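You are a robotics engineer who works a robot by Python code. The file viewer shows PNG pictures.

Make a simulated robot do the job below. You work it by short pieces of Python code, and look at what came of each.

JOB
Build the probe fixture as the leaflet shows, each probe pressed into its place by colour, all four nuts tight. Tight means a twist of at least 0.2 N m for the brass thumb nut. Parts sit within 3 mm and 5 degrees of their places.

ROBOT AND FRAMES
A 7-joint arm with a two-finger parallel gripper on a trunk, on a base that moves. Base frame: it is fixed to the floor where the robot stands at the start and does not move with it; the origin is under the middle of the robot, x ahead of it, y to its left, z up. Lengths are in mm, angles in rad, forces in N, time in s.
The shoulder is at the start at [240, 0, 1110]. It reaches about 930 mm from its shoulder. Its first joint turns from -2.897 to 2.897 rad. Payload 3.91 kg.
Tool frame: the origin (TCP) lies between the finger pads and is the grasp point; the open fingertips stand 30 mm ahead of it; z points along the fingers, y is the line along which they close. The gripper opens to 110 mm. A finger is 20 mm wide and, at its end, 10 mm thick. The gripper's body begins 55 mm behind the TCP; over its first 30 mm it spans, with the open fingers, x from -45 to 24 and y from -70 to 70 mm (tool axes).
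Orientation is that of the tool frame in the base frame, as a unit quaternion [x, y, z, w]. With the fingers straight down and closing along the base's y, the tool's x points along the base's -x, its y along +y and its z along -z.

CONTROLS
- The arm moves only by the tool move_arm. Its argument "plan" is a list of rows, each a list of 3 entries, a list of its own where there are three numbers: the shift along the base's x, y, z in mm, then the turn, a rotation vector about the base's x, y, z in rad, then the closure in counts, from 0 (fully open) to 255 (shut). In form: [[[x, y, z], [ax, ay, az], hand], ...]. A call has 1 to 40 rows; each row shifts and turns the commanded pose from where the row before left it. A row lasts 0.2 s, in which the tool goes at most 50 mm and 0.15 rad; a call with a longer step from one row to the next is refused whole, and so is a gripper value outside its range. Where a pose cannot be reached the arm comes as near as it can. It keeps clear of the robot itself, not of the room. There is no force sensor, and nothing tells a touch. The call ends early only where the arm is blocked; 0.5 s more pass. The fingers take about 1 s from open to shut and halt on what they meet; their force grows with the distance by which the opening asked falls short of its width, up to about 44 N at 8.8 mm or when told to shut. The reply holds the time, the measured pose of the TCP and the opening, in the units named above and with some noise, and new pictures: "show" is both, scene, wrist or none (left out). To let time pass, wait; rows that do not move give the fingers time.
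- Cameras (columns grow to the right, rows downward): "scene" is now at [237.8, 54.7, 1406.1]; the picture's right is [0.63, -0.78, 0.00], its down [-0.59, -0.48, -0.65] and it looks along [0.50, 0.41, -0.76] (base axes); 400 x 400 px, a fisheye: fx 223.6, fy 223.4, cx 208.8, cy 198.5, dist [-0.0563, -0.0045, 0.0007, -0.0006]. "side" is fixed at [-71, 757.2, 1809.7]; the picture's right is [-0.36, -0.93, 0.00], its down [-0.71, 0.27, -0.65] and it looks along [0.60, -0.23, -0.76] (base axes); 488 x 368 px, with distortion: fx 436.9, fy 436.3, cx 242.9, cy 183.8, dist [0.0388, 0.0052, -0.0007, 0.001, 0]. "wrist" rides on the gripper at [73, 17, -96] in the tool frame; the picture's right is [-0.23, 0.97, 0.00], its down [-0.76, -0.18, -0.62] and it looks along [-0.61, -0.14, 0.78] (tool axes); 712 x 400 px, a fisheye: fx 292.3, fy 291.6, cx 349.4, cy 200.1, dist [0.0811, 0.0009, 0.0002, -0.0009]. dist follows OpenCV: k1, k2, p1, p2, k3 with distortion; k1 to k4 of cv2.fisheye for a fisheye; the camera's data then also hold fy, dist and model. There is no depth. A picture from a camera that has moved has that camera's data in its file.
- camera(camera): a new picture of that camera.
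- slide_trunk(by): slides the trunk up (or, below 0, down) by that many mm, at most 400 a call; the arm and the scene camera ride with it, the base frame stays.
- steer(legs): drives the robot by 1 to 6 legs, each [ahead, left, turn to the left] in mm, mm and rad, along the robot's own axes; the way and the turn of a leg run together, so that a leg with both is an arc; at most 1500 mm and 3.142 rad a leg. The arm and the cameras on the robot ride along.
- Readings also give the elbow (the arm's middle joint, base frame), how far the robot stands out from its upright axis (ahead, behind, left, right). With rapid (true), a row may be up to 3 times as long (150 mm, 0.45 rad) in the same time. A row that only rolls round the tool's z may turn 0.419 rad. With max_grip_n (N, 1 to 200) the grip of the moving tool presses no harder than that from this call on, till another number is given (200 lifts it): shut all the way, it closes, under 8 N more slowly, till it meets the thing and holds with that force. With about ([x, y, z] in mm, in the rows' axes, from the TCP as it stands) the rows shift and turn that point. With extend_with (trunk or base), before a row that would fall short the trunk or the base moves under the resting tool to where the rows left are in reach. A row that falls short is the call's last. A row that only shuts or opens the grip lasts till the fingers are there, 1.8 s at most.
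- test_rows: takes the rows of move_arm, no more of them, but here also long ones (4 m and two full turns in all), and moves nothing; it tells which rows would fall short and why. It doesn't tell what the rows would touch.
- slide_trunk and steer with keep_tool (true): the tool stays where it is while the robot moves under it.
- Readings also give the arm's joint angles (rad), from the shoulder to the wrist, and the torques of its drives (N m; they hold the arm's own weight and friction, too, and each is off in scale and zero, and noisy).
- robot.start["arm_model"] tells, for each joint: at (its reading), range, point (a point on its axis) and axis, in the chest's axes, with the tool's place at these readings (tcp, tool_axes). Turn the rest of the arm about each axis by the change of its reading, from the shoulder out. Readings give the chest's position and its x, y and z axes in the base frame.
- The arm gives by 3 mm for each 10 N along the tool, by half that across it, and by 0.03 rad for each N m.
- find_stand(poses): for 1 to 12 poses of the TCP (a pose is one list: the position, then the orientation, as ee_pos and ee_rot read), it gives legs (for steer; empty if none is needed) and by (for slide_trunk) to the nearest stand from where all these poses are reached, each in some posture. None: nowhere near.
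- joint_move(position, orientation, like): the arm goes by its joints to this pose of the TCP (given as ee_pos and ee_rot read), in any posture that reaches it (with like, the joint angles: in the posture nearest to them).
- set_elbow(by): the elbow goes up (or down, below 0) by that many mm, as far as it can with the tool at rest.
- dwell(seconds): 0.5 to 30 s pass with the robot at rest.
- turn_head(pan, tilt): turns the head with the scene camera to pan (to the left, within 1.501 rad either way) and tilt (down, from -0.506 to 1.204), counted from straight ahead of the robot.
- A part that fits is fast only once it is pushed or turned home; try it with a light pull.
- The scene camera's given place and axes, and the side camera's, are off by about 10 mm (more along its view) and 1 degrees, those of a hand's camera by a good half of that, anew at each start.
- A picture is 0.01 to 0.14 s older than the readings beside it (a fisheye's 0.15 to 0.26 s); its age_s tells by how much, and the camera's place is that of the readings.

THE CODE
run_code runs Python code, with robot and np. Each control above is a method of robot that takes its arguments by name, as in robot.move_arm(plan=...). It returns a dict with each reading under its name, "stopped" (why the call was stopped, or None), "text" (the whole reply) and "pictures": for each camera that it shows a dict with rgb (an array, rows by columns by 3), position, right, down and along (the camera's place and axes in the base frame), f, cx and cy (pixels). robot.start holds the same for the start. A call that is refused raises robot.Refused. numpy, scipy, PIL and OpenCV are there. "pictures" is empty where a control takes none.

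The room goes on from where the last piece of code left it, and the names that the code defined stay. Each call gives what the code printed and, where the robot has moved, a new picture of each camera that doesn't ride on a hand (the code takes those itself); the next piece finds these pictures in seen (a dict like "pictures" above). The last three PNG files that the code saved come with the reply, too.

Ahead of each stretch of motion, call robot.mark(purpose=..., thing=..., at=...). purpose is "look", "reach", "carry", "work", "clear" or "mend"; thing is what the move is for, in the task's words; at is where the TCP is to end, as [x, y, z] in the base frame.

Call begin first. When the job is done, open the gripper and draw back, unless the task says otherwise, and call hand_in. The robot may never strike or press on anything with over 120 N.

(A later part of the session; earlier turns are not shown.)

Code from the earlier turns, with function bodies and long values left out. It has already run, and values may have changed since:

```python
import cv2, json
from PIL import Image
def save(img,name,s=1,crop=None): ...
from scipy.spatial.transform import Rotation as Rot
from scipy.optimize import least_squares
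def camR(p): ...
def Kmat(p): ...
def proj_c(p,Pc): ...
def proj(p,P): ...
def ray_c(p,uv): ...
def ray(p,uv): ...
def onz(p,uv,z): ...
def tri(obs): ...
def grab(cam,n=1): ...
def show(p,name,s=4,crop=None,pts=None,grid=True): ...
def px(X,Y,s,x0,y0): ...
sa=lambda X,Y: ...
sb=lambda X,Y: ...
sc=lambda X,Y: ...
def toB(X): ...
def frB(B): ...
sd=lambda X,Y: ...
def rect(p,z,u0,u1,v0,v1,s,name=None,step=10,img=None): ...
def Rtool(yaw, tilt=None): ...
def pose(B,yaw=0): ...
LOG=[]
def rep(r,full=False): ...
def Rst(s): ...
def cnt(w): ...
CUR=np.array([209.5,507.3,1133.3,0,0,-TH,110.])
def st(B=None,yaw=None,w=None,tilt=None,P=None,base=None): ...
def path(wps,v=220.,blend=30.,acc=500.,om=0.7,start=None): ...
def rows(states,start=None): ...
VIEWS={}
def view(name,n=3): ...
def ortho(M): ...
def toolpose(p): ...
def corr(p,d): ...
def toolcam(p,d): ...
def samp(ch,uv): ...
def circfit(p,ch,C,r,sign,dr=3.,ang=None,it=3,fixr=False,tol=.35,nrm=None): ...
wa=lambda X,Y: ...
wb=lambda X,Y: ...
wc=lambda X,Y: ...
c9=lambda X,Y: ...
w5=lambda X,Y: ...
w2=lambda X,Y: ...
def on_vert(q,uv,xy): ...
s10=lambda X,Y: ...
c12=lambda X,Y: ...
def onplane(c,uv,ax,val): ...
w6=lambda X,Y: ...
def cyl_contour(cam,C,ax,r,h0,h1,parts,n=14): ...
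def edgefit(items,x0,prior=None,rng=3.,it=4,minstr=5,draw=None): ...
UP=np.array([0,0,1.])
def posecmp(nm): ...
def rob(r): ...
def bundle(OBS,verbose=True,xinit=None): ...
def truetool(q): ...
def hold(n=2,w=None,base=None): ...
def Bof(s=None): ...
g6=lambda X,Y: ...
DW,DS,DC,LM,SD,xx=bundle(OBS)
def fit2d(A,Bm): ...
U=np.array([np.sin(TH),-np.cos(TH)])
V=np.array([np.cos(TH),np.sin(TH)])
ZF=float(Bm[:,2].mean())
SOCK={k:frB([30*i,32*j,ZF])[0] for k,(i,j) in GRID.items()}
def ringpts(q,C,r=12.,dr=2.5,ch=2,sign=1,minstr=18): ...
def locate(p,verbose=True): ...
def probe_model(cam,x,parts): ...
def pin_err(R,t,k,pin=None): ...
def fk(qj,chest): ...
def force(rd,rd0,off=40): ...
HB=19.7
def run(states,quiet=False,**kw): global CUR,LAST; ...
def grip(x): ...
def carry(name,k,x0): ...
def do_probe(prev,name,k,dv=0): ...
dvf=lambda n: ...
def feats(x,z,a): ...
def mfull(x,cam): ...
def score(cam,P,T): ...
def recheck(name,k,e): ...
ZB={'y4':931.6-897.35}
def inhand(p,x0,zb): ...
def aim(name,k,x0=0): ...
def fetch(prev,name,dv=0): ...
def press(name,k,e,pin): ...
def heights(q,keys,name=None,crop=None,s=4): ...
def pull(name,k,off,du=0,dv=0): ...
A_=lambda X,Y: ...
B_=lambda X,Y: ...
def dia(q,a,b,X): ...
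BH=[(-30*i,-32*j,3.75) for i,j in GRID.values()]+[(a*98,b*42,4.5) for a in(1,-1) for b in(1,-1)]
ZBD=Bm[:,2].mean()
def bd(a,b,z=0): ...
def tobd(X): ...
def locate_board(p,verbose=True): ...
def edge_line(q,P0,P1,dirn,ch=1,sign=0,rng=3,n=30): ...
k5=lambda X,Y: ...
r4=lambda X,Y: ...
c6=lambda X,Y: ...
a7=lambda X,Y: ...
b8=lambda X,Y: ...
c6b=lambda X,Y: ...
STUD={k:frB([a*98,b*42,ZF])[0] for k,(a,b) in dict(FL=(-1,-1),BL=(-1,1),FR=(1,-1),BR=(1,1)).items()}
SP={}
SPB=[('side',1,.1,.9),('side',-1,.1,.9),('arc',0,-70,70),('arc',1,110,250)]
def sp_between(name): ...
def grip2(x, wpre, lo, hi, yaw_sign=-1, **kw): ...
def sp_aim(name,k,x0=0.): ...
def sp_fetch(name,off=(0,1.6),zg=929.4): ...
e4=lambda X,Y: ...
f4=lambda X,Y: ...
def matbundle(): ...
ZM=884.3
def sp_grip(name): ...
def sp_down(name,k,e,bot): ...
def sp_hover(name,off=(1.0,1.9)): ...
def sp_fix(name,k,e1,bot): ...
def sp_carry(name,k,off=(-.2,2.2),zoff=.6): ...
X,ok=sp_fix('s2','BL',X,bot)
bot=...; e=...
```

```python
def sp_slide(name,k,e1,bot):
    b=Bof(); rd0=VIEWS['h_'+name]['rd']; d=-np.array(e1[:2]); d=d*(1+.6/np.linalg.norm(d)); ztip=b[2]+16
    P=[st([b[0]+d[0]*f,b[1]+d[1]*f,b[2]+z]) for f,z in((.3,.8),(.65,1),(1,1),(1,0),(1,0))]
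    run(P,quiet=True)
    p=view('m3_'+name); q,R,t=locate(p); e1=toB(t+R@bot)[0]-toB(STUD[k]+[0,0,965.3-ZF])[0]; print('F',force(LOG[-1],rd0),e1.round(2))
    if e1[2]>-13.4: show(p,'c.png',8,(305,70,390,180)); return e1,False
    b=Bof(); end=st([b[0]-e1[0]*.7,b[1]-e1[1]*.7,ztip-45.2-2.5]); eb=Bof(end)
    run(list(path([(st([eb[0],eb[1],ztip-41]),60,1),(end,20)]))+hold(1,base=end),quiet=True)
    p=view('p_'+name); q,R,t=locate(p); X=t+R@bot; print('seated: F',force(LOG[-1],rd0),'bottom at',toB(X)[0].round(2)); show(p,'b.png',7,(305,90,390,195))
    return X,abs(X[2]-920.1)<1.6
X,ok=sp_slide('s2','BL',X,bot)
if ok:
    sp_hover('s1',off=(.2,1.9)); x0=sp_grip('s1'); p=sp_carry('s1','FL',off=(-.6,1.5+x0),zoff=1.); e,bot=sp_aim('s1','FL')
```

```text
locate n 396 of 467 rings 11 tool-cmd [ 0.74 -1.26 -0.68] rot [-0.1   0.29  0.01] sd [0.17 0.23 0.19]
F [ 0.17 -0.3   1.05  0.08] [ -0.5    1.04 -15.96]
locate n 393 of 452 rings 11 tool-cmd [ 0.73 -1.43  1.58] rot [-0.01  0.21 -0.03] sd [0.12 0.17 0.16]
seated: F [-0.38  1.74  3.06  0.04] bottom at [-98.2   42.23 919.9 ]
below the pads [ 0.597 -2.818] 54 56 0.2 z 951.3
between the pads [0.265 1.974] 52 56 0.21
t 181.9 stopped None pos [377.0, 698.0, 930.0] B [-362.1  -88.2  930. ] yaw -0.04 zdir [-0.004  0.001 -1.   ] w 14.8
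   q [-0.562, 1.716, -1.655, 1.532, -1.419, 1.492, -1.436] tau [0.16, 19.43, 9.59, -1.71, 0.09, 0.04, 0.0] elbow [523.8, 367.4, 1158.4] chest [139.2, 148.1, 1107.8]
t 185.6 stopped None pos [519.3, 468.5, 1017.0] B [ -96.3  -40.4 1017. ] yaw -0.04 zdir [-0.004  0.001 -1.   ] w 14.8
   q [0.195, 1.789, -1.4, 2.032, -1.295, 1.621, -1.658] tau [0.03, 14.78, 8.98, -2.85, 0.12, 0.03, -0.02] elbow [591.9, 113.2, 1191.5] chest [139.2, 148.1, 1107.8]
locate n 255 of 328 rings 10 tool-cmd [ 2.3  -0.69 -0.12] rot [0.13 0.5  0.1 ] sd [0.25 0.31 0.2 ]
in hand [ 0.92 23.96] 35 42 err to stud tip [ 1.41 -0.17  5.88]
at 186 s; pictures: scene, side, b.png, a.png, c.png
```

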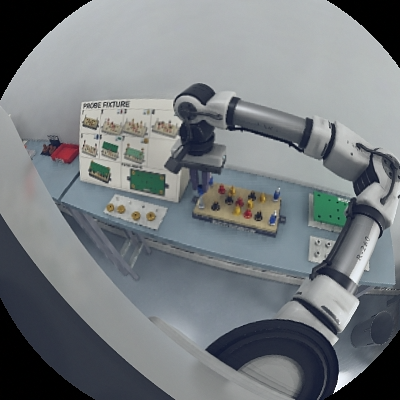

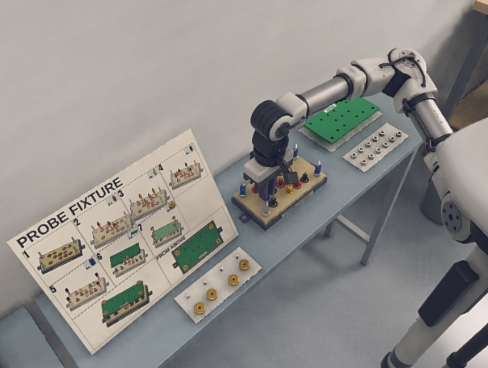

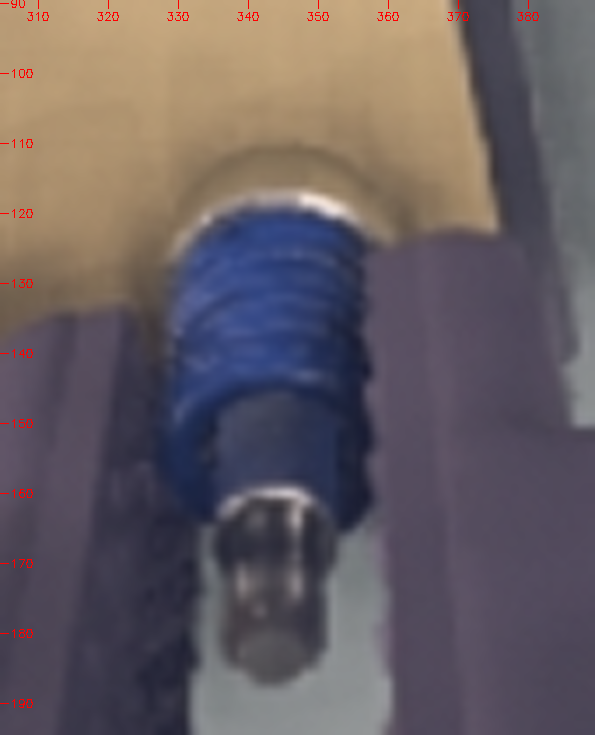

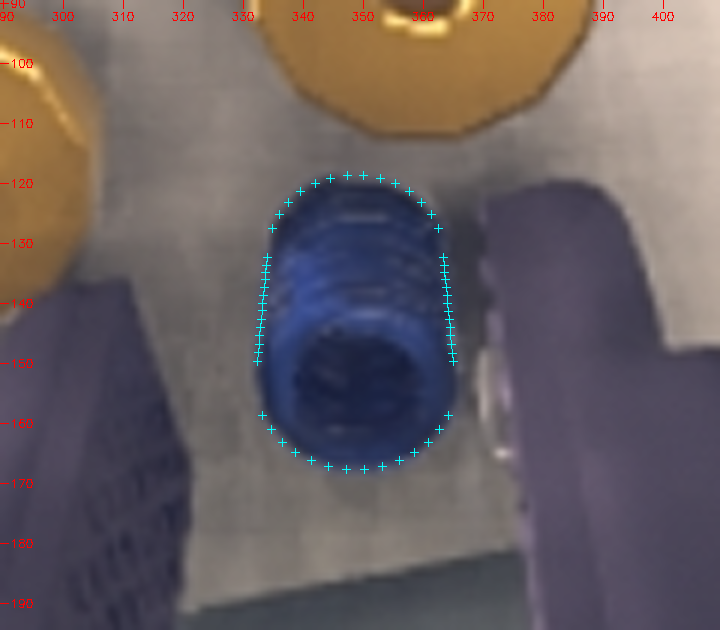

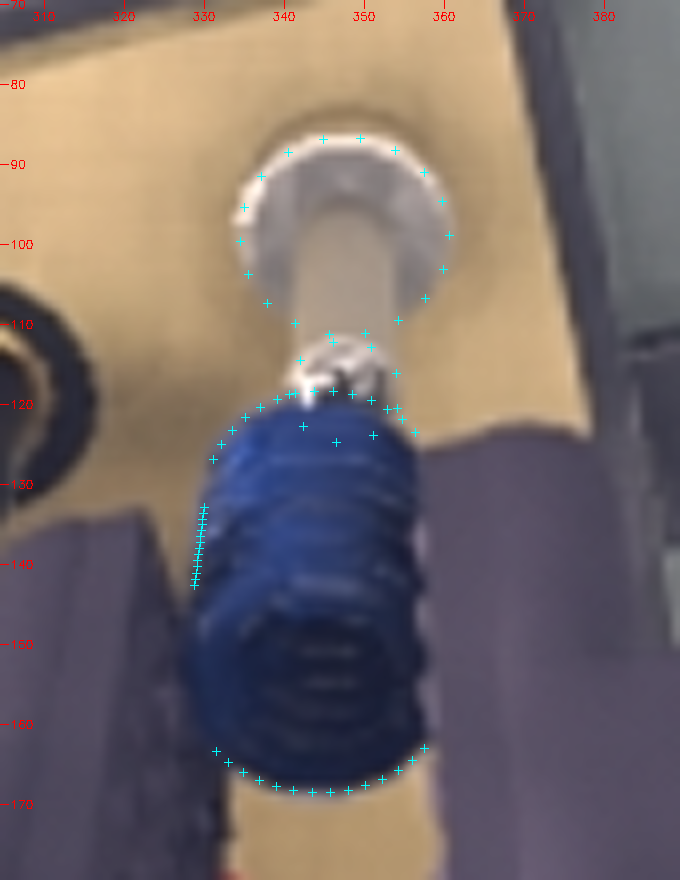

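```python
b=Bof(); ztip=b[2]-e[2]; s=st([b[0]-.3,b[1]+.4,ztip-8])
run(list(path([s],v=22))+hold(2,base=s),quiet=True)
p=view('t_s1'); q,R,t=locate(p); e1=toB(t+R@bot)[0]-toB(STUD['FL']+[0,0,965.3-ZF])[0]; print(e1.round(2))
b=Bof(); u,v=b[0]-e1[0],b[1]-e1[1]+.25; ztip=b[2]-e1[2]; rd0=LOG[-1]
P=[st([u,v,ztip-9.5]),st([u,v,ztip-11.5]),st([u+.35,v+.2,ztip-13]),st([u-.35,v+.2,ztip-14.2]),st([u,v-.3,ztip-15.2])]+[st([u,v,ztip-16])]*2
run(P,quiet=True)
p=view('m_s1'); q,R,t=locate(p); e1=toB(t+R@bot)[0]-toB(STUD['FL']+[0,0,965.3-ZF])[0]; print('F',force(LOG[-1],rd0),e1.round(2))
if e1[2]>-13.6: X,ok=sp_slide('s1','FL',e1,bot)
else:
    end=st([u-e1[0]*.6,v-e1[1]*.6,ztip-45.2-2.5]); eb=Bof(end)
    run(list(path([(st([eb[0],eb[1],ztip-41]),60,1),(end,20)]))+hold(1,base=end),quiet=True)
    p=view('p_s1'); q,R,t=locate(p); X=t+R@bot; print('seated: F',force(LOG[-1],rd0),'bottom at',toB(X)[0].round(2))
show(p,'b.png',2)
```

```text
locate n 257 of 309 rings 10 tool-cmd [ 0.86 -1.48  0.22] rot [0.18 0.44 0.1 ] sd [0.23 0.27 0.18]
[-0.35 -0.5  -7.65]
locate n 235 of 283 rings 10 tool-cmd [ 0.31 -1.71  0.85] rot [0.2  0.38 0.09] sd [0.23 0.27 0.21]
F [ 0.44 -0.28  1.37 -0.  ] [ -0.54   0.06 -15.38]
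locate n 224 of 265 rings 10 tool-cmd [ 0.74 -1.78  3.34] rot [0.27 0.43 0.16] sd [0.17 0.21 0.16]
seated: F [-0.54  0.37  6.15 -0.01] bottom at [-97.86 -42.06 920.72]
at 190 s; pictures: scene, side, b.png
```

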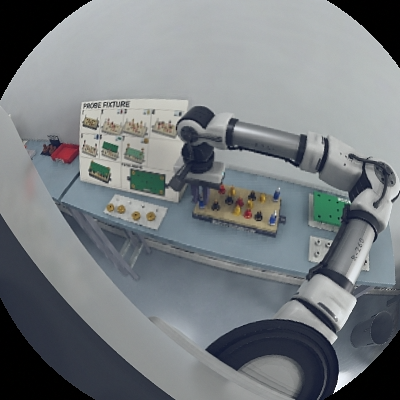

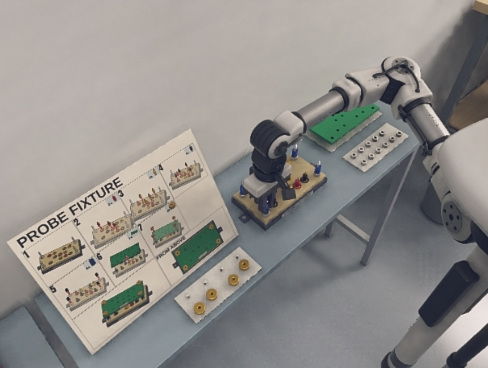

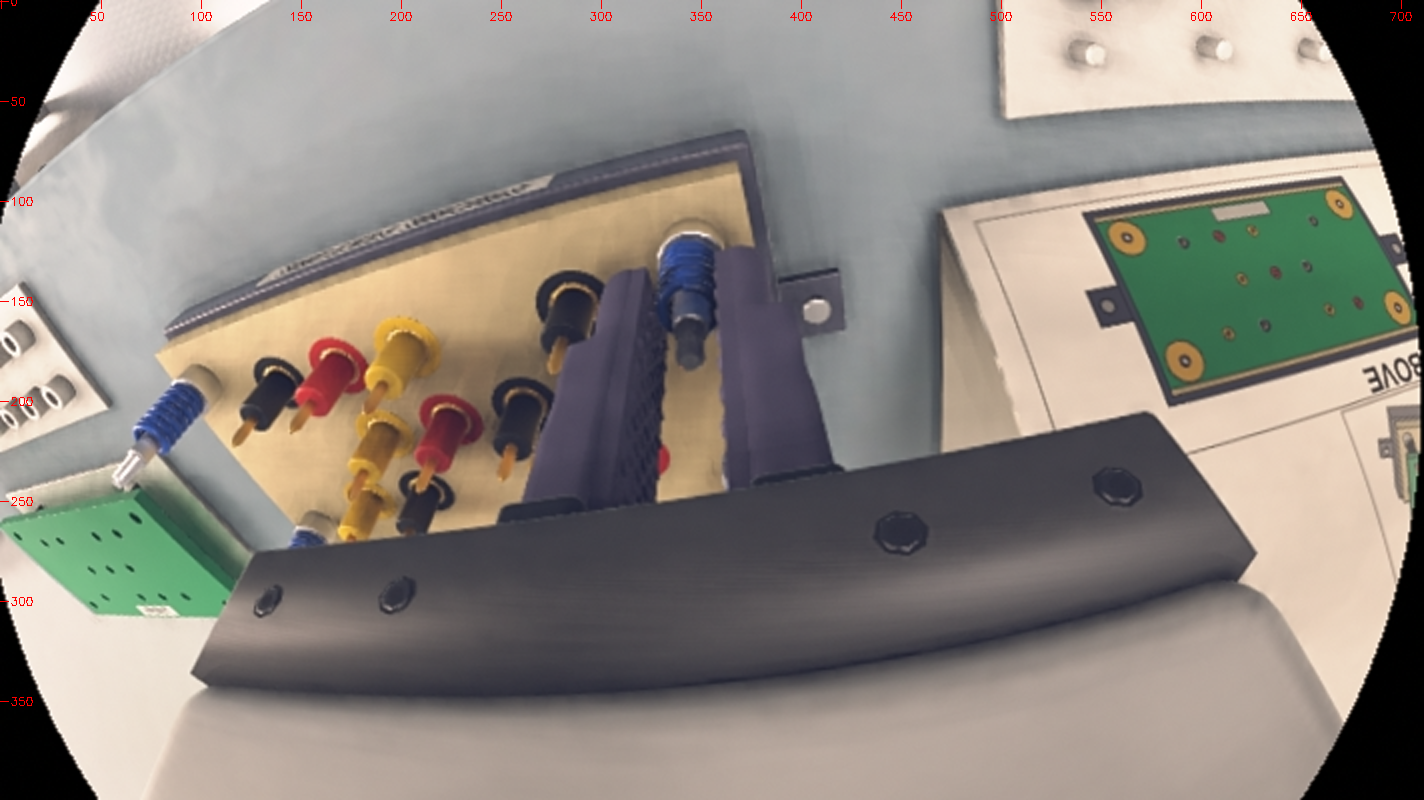

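```python
heights(VIEWS['p_s1']['fit'],['K1','K2','R2','Y3','K4'])
heights(VIEWS['p_s3']['fit'],['Y1','R1','K1','Y2','K2','K3'])
heights(VIEWS['p_s2']['fit'],['Y1','R1','K1','Y2','K2','K3'])
S4=grab('side',6); C4=grab('scene',6); sS=corr(S4,DS); sC=corr(C4,DC)
rd=LOG[-1]; X,R,axs,pts=fk(rd['joint angles'],np.array(rd['chest position']))
c=pts[5]; a=axs[5]; print('wrist centre',toB(c),'axis',a)
e1=np.cross(a,UP); e1/=np.linalg.norm(e1); an=np.radians(np.arange(0,360,20))
circ=np.vstack([c+a*h+40*(np.outer(np.cos(an),e1)+np.outer(np.sin(an),UP)) for h in(-45,45)])
show(sS,'a.png',8,(225,95,335,215),proj(sS,circ)); show(sC,'b.png',9,(155,100,265,210),proj(sC,circ))
show(VIEWS['h_s4'],'c.png',4,(0,60,340,290))
```

```text
K1 dz -0.09 [0.03 0.  ] 58 84 view angle 53
K2 dz 0.82 [0.   0.11] 65 84 view angle 42
R2 dz 0.19 [ 0.01 -0.04] 72 84 view angle 46
Y3 dz -0.24 [0.01 0.08] 77 84 view angle 50
K4 dz -0.27 [0.19 0.04] 76 84 view angle 51
Y1 dz -0.49 [-0.01  0.01] 60 84 view angle 50
R1 dz -0.31 [-0.27  0.03] 81 84 view angle 53
K1 dz -0.33 [-0.    0.01] 52 84 view angle 45
Y2 dz -0.87 [ 0.   -0.04] 56 84 view angle 44
K2 dz 2.51 [-0.84 -2.13] 72 84 view angle 46
K3 dz -0.23 [-0.09 -0.01] 68 84 view angle 47
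Y1 dz -0.34 [-0.01  0.25] 77 84 view angle 34
R1 dz -0.58 [-0.07 -0.04] 61 84 view angle 28
K1 dz -0.07 [0.07 0.02] 69 84 view angle 46
Y2 dz 0.08 [-0.2  -0.03] 81 84 view angle 51
K2 dz 1.21 [0.01 0.77] 71 84 view angle 31
K3 dz 0.35 [0.01 0.27] 47 84 view angle 21
wrist centre [[ -96.576  -40.673 1169.446]] axis [-0.954 -0.3    0.003]
at 190 s; pictures: a.png, b.png, c.png
```

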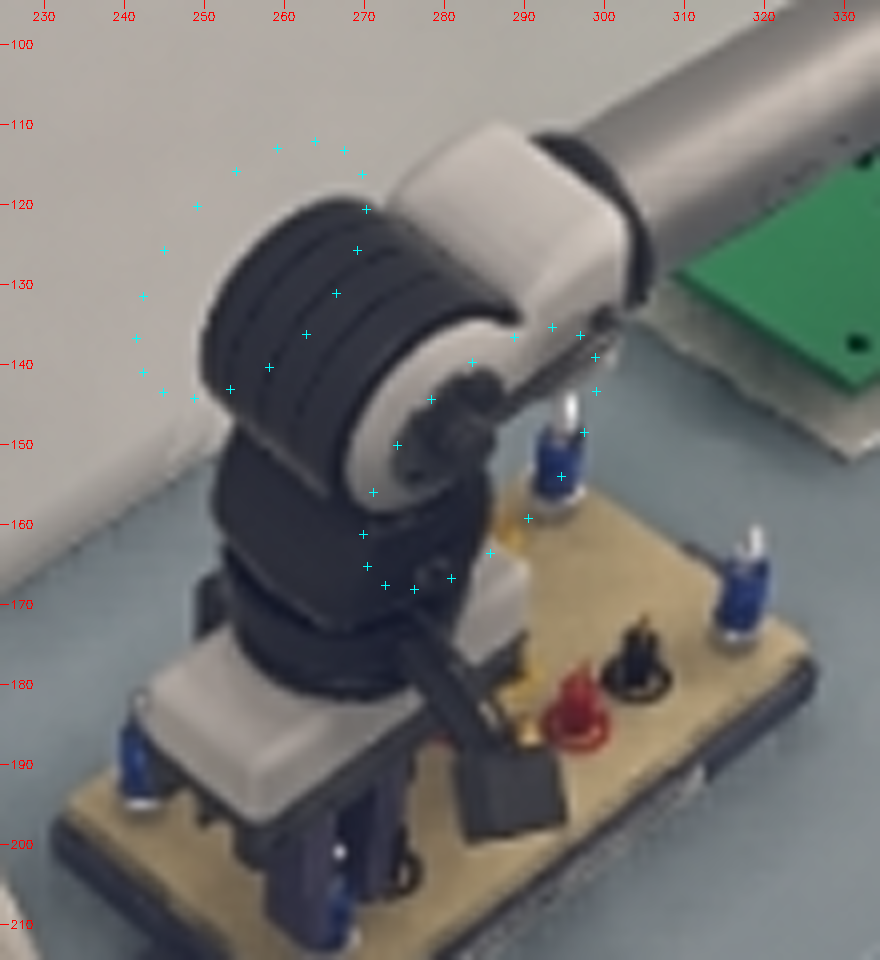

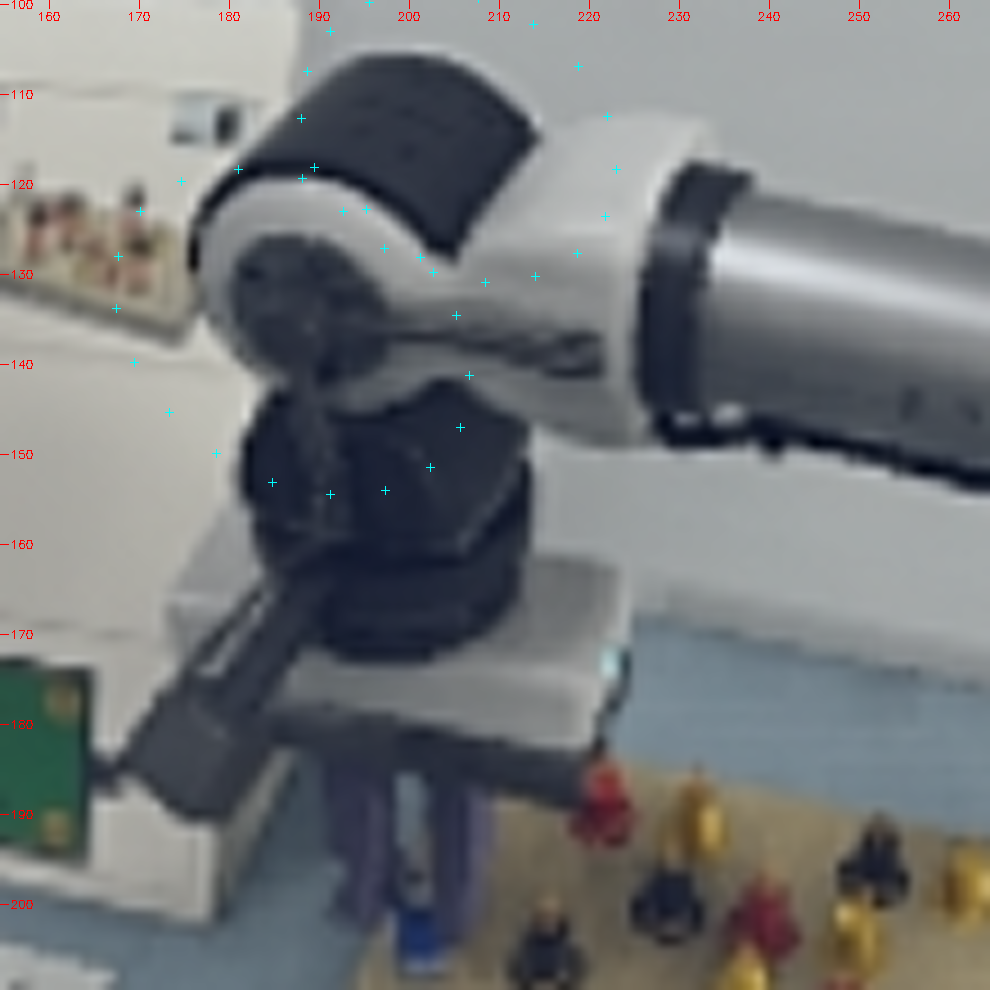

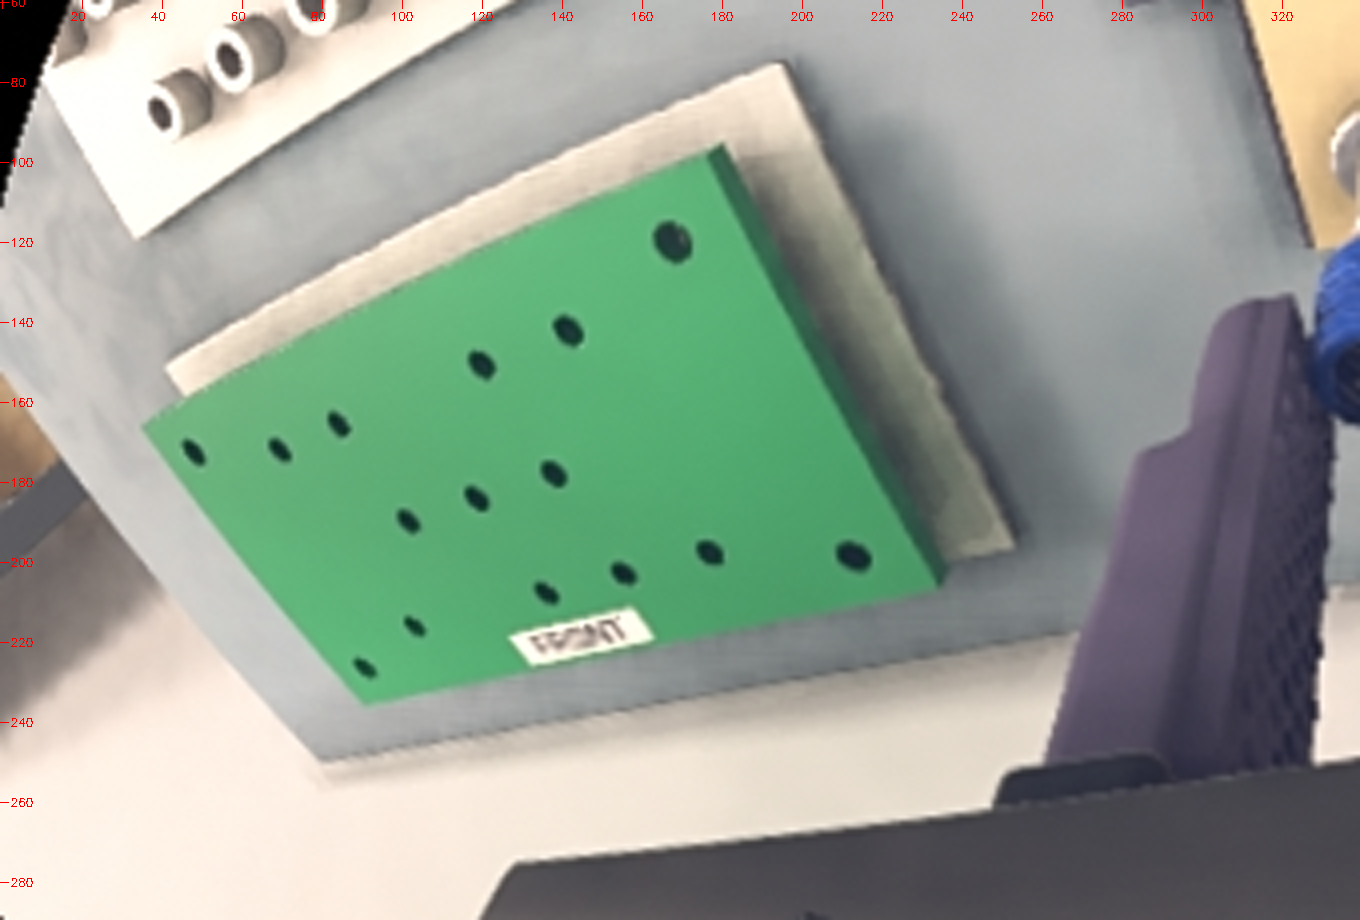

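```python
tiles=[]
for nm,keys in [('p_s1',['K2','R2','K1','K4']),('p_s3',['K2','R2','K1','K3']),('h_s3',['K2','R2','K1','K3'])]:
    q=VIEWS[nm]['fit']; row=[]
    for k in keys:
        C=SOCK[k]; c=proj(q,C+[0,0,16])[0]; x0,y0=int(c[0])-26,int(c[1])-26
        im=np.zeros((52,52,3),np.uint8); sub=q['rgb'][max(y0,0):y0+52,x0:x0+52]; im[52-sub.shape[0]:]=sub
        im=cv2.resize(np.clip(im*1.3,0,255).astype(np.uint8),None,fx=7,fy=7,interpolation=cv2.INTER_CUBIC)
        P=np.vstack([cyl_contour(q,C,UP,6.0,0,HB,[('arc',0,-70,70),('arc',1,-70,70),('arc',1,110,250)],n=7)[0],C+[0,0,34.3]])
        for a in proj(q,P): cv2.drawMarker(im,(int((a[0]-x0+.5)*7),int((a[1]-y0+.5)*7)),(0,255,255),cv2.MARKER_CROSS,6,1)
        cv2.putText(im,k,(5,20),0,.7,(255,0,0),2); row.append(im)
    tiles.append(np.hstack(row))
Image.fromarray(np.vstack(tiles)).save('a.png')
```

```text
at 190 s; pictures: a.png
```

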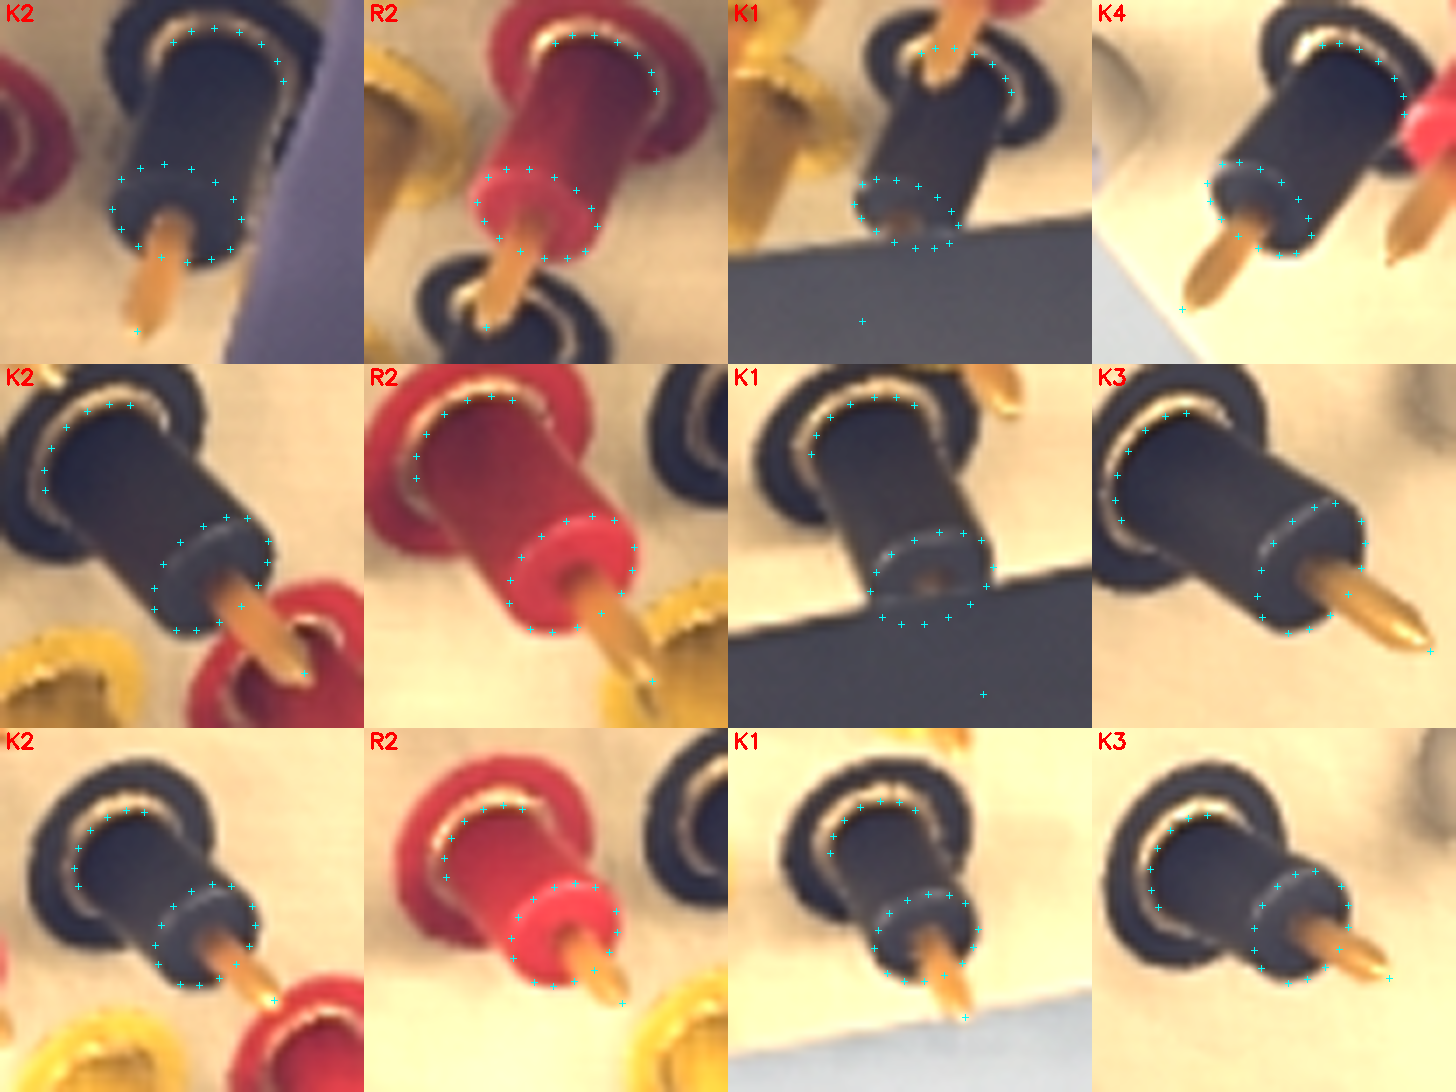

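```python
b=Bof()
robot.mark(purpose='clear',thing='spacer',at=list(frB([b[0],b[1],1005])[0]))
run([st(w=26)],quiet=True)
h=st([-30.6,1.6,981],yaw=-90,w=21)
robot.mark(purpose='mend',thing='black probe',at=list(frB([-30,0,944])[0]))
P=path([(st([b[0],b[1],1008]),140,8),(st([-30.6,1.6,1008],base=h),150,20),(h,80)],acc=350,om=.72)
run(list(P)+hold(2,base=h),quiet=True)
p=view('k2h'); q,R,t=locate(p); d=toB(t)[0]-Bof()
g=st([-30-d[0],0-d[1],ZF+.8+34-d[2]]); gb=Bof(g)
if np.abs(d).max()<4:
    run(list(path([(st([gb[0],gb[1],972]),35,3),(g,50)]))+hold(2,base=g),quiet=True)
    p=view('k2g'); q,R,t=locate(p); print(toB(t)[0]); show(p,'a.png',6,(290,90,410,195))
```

```text
locate n 274 of 319 rings 10 tool-cmd [ 0.65 -1.57  0.13] rot [ 0.23 -0.06 -0.09] sd [0.29 0.21 0.07]
locate n 179 of 190 rings 6 tool-cmd [ 1.06 -2.21 -0.73] rot [ 0.18 -0.02 -0.  ] sd [0.23 0.21 0.08]
[-29.588  -0.639 944.082]
at 196 s; pictures: scene, side, a.png
```

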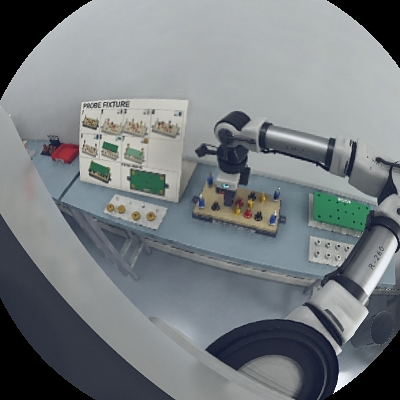

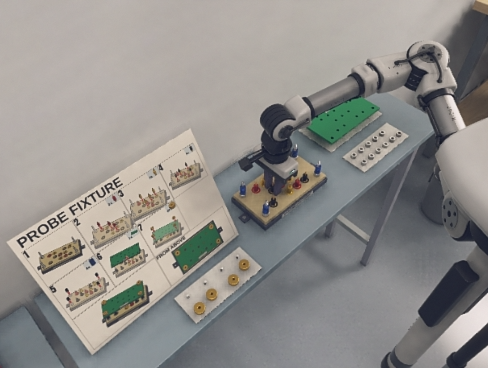

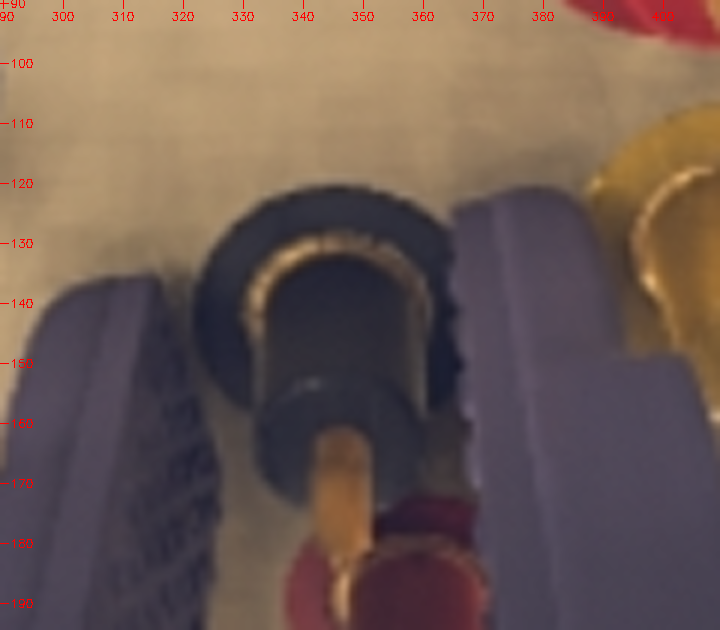

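```python
b=Bof(); s=st([b[0],b[1]+.6,b[2]],w=15); run([s,st(w=0,base=s)],quiet=True); rd0=LOG[-1]
p=view('k2c'); q,R,t=locate(p); z0=t[2]; b=Bof(); off=z0-b[2]
robot.mark(purpose='work',thing='black probe',at=list(frB([-30,0,943.2])[0]))
s=st([b[0],b[1],b[2]-9.5]); run(list(path([s],v=18))+hold(2,base=s),quiet=True); print(force(LOG[-1],rd0),LOG[-1]['gripper_width'])
p=view('k2p'); q,R,t=locate(p); z1=t[2]; print('sank',z0-z1)
s=st([b[0],b[1],z1-off+2.0]); run(list(path([s],v=25))+hold(2,base=s),quiet=True); print(force(LOG[-1],rd0))
p=view('k2u'); q,R,t=locate(p); print('rise',t[2]-z1)
ims=[cv2.resize(np.clip(VIEWS[nm]['rgb'][112:192,320:370]*1.5,0,255).astype(np.uint8),None,fx=8,fy=8,interpolation=cv2.INTER_CUBIC) for nm in('k2c','k2p','k2u')]
Image.fromarray(np.hstack(ims)).save('a.png')
```

```text
locate n 188 of 197 rings 6 tool-cmd [ 1.05 -2.43 -0.7 ] rot [ 0.12 -0.02  0.  ] sd [0.24 0.21 0.08]
[ 1.9  -0.21 18.68  0.05] 11.4
locate n 187 of 192 rings 6 tool-cmd [ 1.07 -2.5   7.81] rot [ 0.28 -0.28 -0.01] sd [0.25 0.22 0.08]
sank 0.9933828549563941
[-0.24 -0.31 -4.19  0.03]
locate n 185 of 190 rings 6 tool-cmd [ 1.11 -2.27 -2.69] rot [ 0.19  0.02 -0.04] sd [0.25 0.22 0.08]
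rise 0.014001515076529358
at 199 s; pictures: scene, side, a.png
```

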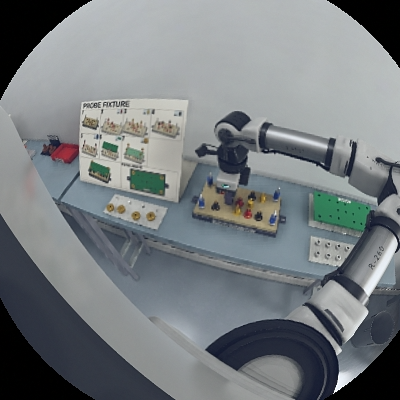

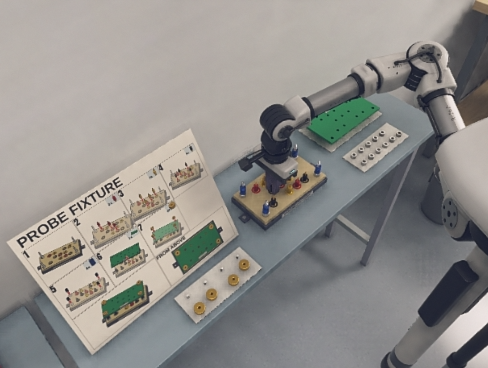

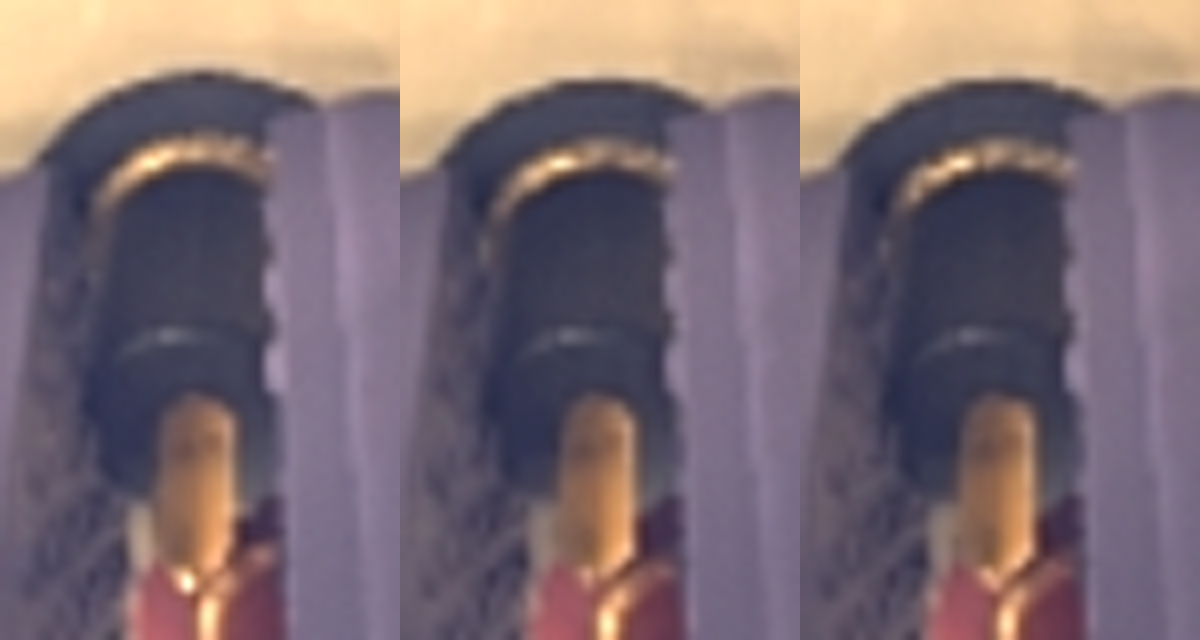

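```python
b=Bof()
robot.mark(purpose='clear',thing='black probe',at=list(frB([b[0],b[1],1008])[0]))
s=st([b[0],b[1],b[2]-2],w=19.5); run([s,s,s],quiet=True); print(LOG[-1]['gripper_width'])
def by_tips(B,yaw,psi,w=110):
    """state from the place of the point between the fingertips; psi (deg) turns about +u"""
    s=st(yaw=yaw,w=w,tilt=np.radians(psi)*U); s[:3]=frB(B)[0]-Rst(s).apply([0,0,30]); return s
h=by_tips([340.0,69.5,925],-270,-3); hb=Bof(h); print(hb)
robot.mark(purpose='reach',thing='board',at=list(by_tips([340.6,68,906.7],-270,-3)[:3]))
b=Bof()
P=path([(st([b[0],b[1],1010]),150,20),(st([120,15,1010],yaw=-170,w=70),200,60),(st([hb[0],hb[1]-2,1000],base=h,yaw=-265),200,35),(h,70)],acc=350,om=.72)
print(len(P),robot.test_rows(plan=rows(P))['text'])
```

```text
19.5
[340.     71.07  954.959]
27 every row is in reach
at 200 s; pictures: scene, side
```

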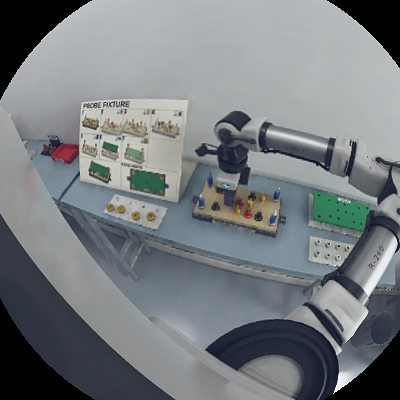

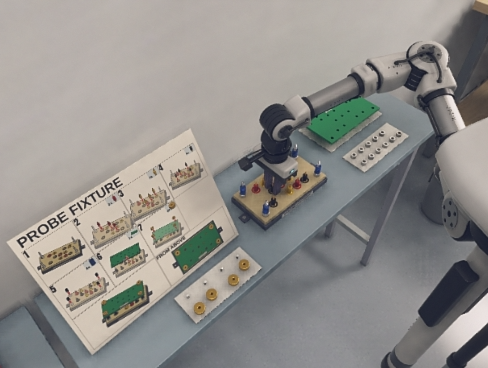

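```python
run(list(P)+hold(3,base=h))
p=view('b0'); q=locate_board(p); show(p,'a.png',2)
R,t=truetool(q); print(tobd(t),np.degrees((Rot.from_matrix(R)*Rst(CUR).inv()).as_rotvec()))
def tips(R,t,w=110.2): return [t+R@np.array([x,sy*w/2,30]) for sy in(1,-1) for x in(10,-10)]
print(tobd(np.array(tips(R,t))).round(2))
```

```text
t 206.4 stopped None pos [782.6, 102.4, 953.9] B [341.   69.6 953.9] yaw 89.99 zdir [-0.049 -0.015 -0.999] w 108.3
   q [0.857, 1.871, -1.747, 1.587, -1.248, 1.445, 1.868] tau [0.2, 19.13, 9.13, -2.7, 0.07, 0.13, -0.04] elbow [493.4, -91.9, 1212.9] chest [140.4, 147.9, 1110.3]
holes 10 rms 0.06 tool-cmd [-0.63 -3.82 -0.54]
[[-1.198  3.135 46.633]] [ 0.177  0.188 -0.194]
[[  8.61 -53.53  19.63]
 [-11.39 -53.5   19.71]
 [  8.75  56.51  13.65]
 [-11.25  56.54  13.73]]
at 206 s; pictures: scene, side, a.png
```

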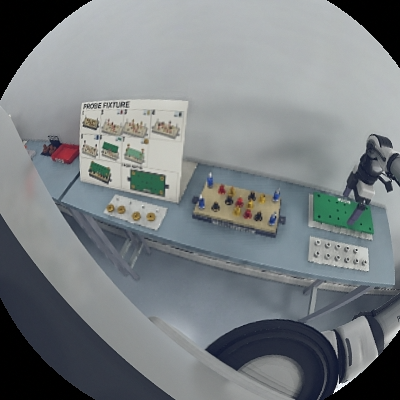

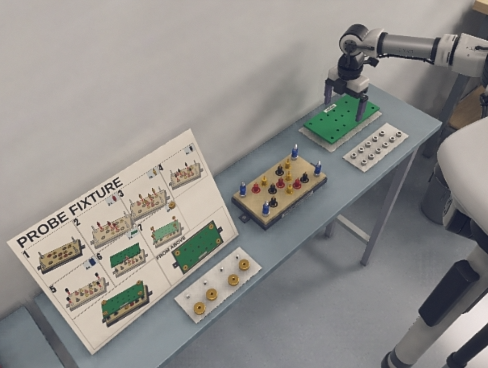

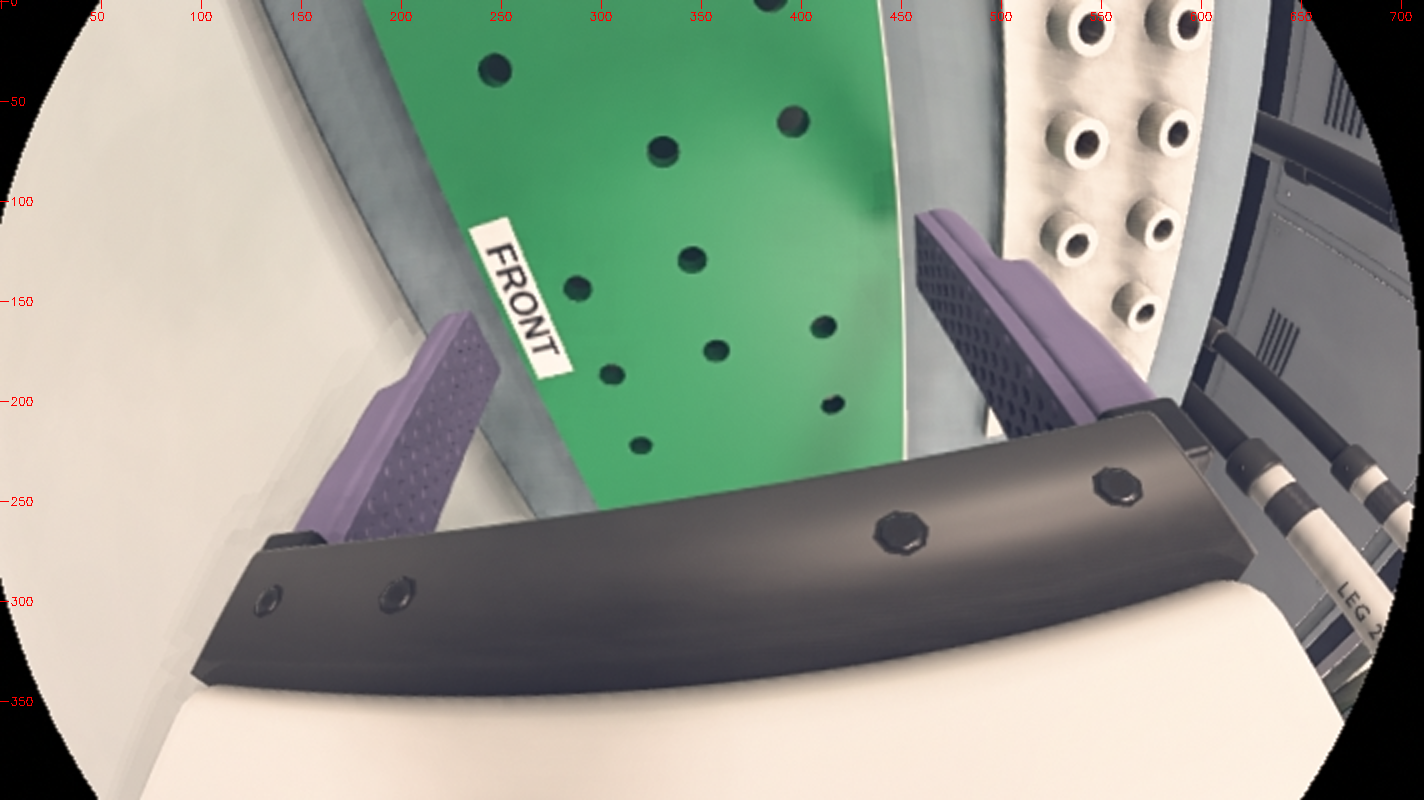

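```python
# static landmarks: the cups' rims
CUPS=[]
for i in range(6):
    for v in(-57.9,-94.0):
        C=frB([245.2+34.1*i,v,896.3])[0]; uv=proj(q,C)[0]
        if not(15<uv[0]<700 and 12<uv[1]<200): continue
        f=circfit(q,q['rgb'][...,1],C,4.4,1,dr=3.0)
        if f and f['n']>45: CUPS.append((f['C'],f['r'])); print(toB(f['C'])[0].round(2),round(f['r'],2),f['n'])
b=Bof()
s1=st([b[0]+.6,b[1]+2.5,b[2]-2],w=103); s2=st([b[0]+1.2,b[1]+3.6,b[2]-4],w=103); s3=st([b[0]+1.2,b[1]+3.6,b[2]-6],w=110); s4=st([b[0]+1.2,b[1]+3.6,b[2]-8.5],w=110)
run([s1,s2,st([b[0]+1.2,b[1]+3.6,b[2]-5],w=103),s3,st([b[0]+1.2,b[1]+3.6,b[2]-7.5],w=110),s4,s4,s4])
p=view('b1'); q=locate_board(p); R,t=truetool(q); print(tobd(np.array(tips(R,t,LOG[-1]['gripper_width']))).round(2))
```

```text
[279.8  -93.56 896.3 ] 4.19 68
[313.71 -57.65 896.3 ] 4.34 72
[313.71 -93.64 896.3 ] 4.26 72
[347.61 -57.65 896.3 ] 4.39 72
[347.5  -93.57 896.3 ] 4.34 72
[381.46 -57.64 896.3 ] 4.4 72
t 208.1 stopped None pos [784.9, 103.4, 945.0] B [340.9  72.1 945. ] yaw 90.00 zdir [-0.046 -0.017 -0.999] w 109.9
   q [0.845, 1.859, -1.761, 1.571, -1.262, 1.436, 1.864] tau [0.07, 18.95, 8.97, -2.86, 0.07, 0.13, -0.02] elbow [497.0, -89.5, 1206.7] chest [140.4, 147.9, 1110.3]
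holes 10 rms 0.04 tool-cmd [ 0.34 -3.08 -0.55]
[[ 10.89 -48.97  11.02]
 [ -9.11 -48.95  11.02]
 [ 11.02  60.78   5.3 ]
 [ -8.98  60.8    5.3 ]]
at 208 s; pictures: scene, side
```

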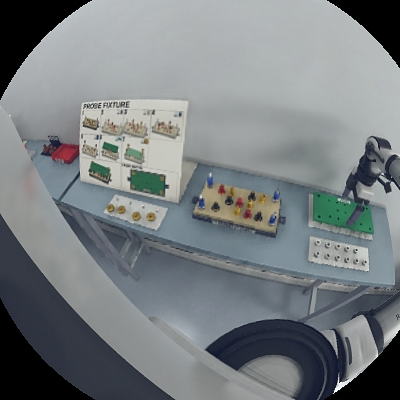

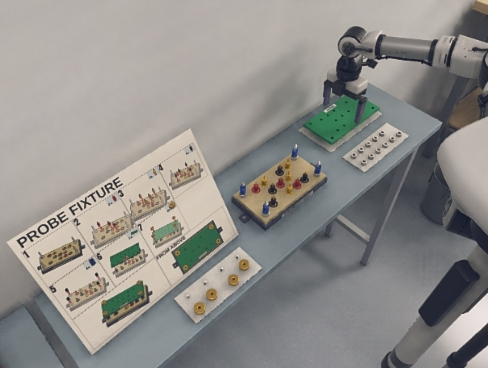

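```python
BP=np.array([[a,b,0] for a,b,r in BH]); BR_=[r for a,b,r in BH]
def board_in_cam(p,Rb,tb_,cam=None,sig=(3,3,3,.05,.05,.05),drs=(3.2,1.5,1.2),verbose=True):
    """pose of the board (as lying: x right, y back, top face) in the frame of cam"""
    cam=toolcam(p,DW) if cam is None else cam; Rb=Rb.copy(); tb_=tb_.copy()
    for dr in drs:
        loc=dict(cam); loc['position']=Rb.T@(cam['position']-tb_); loc['right'],loc['down'],loc['along']=camR(cam)@Rb
        ob=[]
        for X,r in zip(BP,BR_):
            uv=proj(loc,X)[0]
            if not(8<uv[0]<704 and 8<uv[1]<392): continue
            f=circfit(loc,cam['rgb'][...,1],X,r,1,dr=dr)
            if f and f['n']>=52 and abs(f['r']-r)<.6: ob.append((X,f['uv']))
        X=np.array([o[0] for o in ob]); uv=np.array([o[1] for o in ob])
        def f(d): return np.r_[rob(((proj(cam,X@(Rb@Rot.from_rotvec(d[3:]).as_matrix()).T+tb_+d[:3])-uv)/.1).ravel()),d/np.array(sig)]
        s=least_squares(f,np.zeros(6)); Rb=Rb@Rot.from_rotvec(s.x[3:]).as_matrix(); tb_=tb_+s.x[:3]
    sd=np.sqrt(np.diag(np.linalg.inv(s.jac.T@s.jac)))
    if verbose: print('board holes',len(ob),'rms px',round(.1*np.sqrt(np.mean(s.fun[:-6]**2)),3),'sd',sd[:3].round(2),np.degrees(sd[3:]).round(2))
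    return Rb,tb_
RBF=np.array([np.r_[U,0],np.r_[V,0],UP]).T     # bench axes
def locate_cups(p):
    q0=corr({k:v for k,v in p.items() if k!='fit'},DW); q=q0; d=np.zeros(6)
    for dr in(3.2,1.5):
        ob=[]
        for C,r in CUPS:
            uv=proj(q,C)[0]
            if not(15<uv[0]<700 and 12<uv[1]<380): continue
            f=circfit(q,q['rgb'][...,1],C,r,1,dr=dr)
            if f and f['n']>=50 and abs(f['r']-r)<.6: ob.append((C,f['uv']))
        X=np.array([o[0] for o in ob]); uv=np.array([o[1] for o in ob])
        s=least_squares(lambda d:np.r_[rob(((proj(corr(q0,d),X)-uv)/.2).ravel()),d/[1.2,1.2,1.2,.002,.002,.002]],d); d=s.x; q=corr(q0,d)
    p['fit']=q; R,t=truetool(q); print('cups',len(ob),'tool-cmd',(toB(t)-toB(p['cmd'][:3]))[0].round(2),np.degrees((Rot.from_matrix(R)*Rst(p['cmd']).inv()).as_rotvec()).round(2))
    return q,R,t
def board_report(name,Bc,theta):
    """Bc: expected centre of the top face (bench), theta: expected tilt (front down, deg)"""
    p=view(name); q,R,t=locate_cups(p)
    Rb,tb_=board_in_cam(p,RBF@Rot.from_rotvec([np.radians(theta),0,0]).as_matrix(),frB(Bc)[0],cam=q)
    ang=np.degrees(Rot.from_matrix(RBF.T@Rb).as_rotvec()); print('board centre',toB(tb_)[0].round(2),'angles',ang.round(2))
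    w=LOG[-1]['gripper_width']; T=np.array(tips(R,t,w)); print('tips B',toB(T[:2]).round(2).tolist(),'A',toB(T[2:]).round(2).tolist())
    cs={'front top':[0,-56,0],'back bottom':[0,56,-8],'back top':[0,56,0],'front bottom':[0,-56,-8]}
    print({k:(toB(tb_+Rb@np.array(c))[0][1:].round(2).tolist(),(R.T@(tb_+Rb@np.array(c)-t)).round(2).tolist()) for k,c in cs.items()})
    return Rb,tb_,R,t
b=Bof(); s1=st([b[0]-.6,b[1]-1.5,b[2]-9.3]); s2=st([b[0]-.6,b[1]-4.8-32,b[2]-9.3])
robot.mark(purpose='work',thing='board',at=list(frB([b[0]-.6,b[1]-46.8,b[2]-9.3])[0]))
rd0=LOG[-1]
run(list(path([(s1,25,2),(s2,30)]))+hold(2,base=s2)); print(force(LOG[-1],rd0,30))
Rb,tb_,R,t=board_report('b2',[340.6,32.1,ZBD],0); show(VIEWS['b2'],'a.png',2)
```

```text
t 210.2 stopped None pos [753.0, 88.8, 936.8] B [342.7  37.  936.8] yaw 90.00 zdir [-0.046 -0.017 -0.999] w 109.9
   q [0.941, 1.871, -1.761, 1.707, -1.274, 1.398, 1.897] tau [-0.42, 17.38, 8.8, -3.13, 0.17, 0.22, -0.05] elbow [472.9, -109.5, 1210.6] chest [140.4, 147.9, 1110.3]
[0.54 0.06 2.06 0.03]
cups 4 tool-cmd [ 1.41 -2.41 -0.84] [-0.02 -0.05 -0.04]
board holes 10 rms px 0.042 sd [0.02 0.03 0.06] [0.08 0.06 0.02]
board centre [341.79  32.8  907.68] angles [-0.06  0.04  0.16]
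tips B [[351.99, -20.97, 909.2], [331.99, -20.96, 909.19]] A [[352.07, 88.78, 903.52], [332.07, 88.8, 903.51]]
{'front top': ([-23.2, 907.74], [-0.04, 57.11, 31.57]), 'back bottom': ([88.79, 899.62], [-0.44, -55.15, 33.89]), 'back top': ([88.8, 907.62], [-0.43, -54.75, 25.9]), 'front bottom': ([-23.21, 899.74], [-0.05, 56.7, 39.56])}
at 210 s; pictures: scene, side, a.png
```

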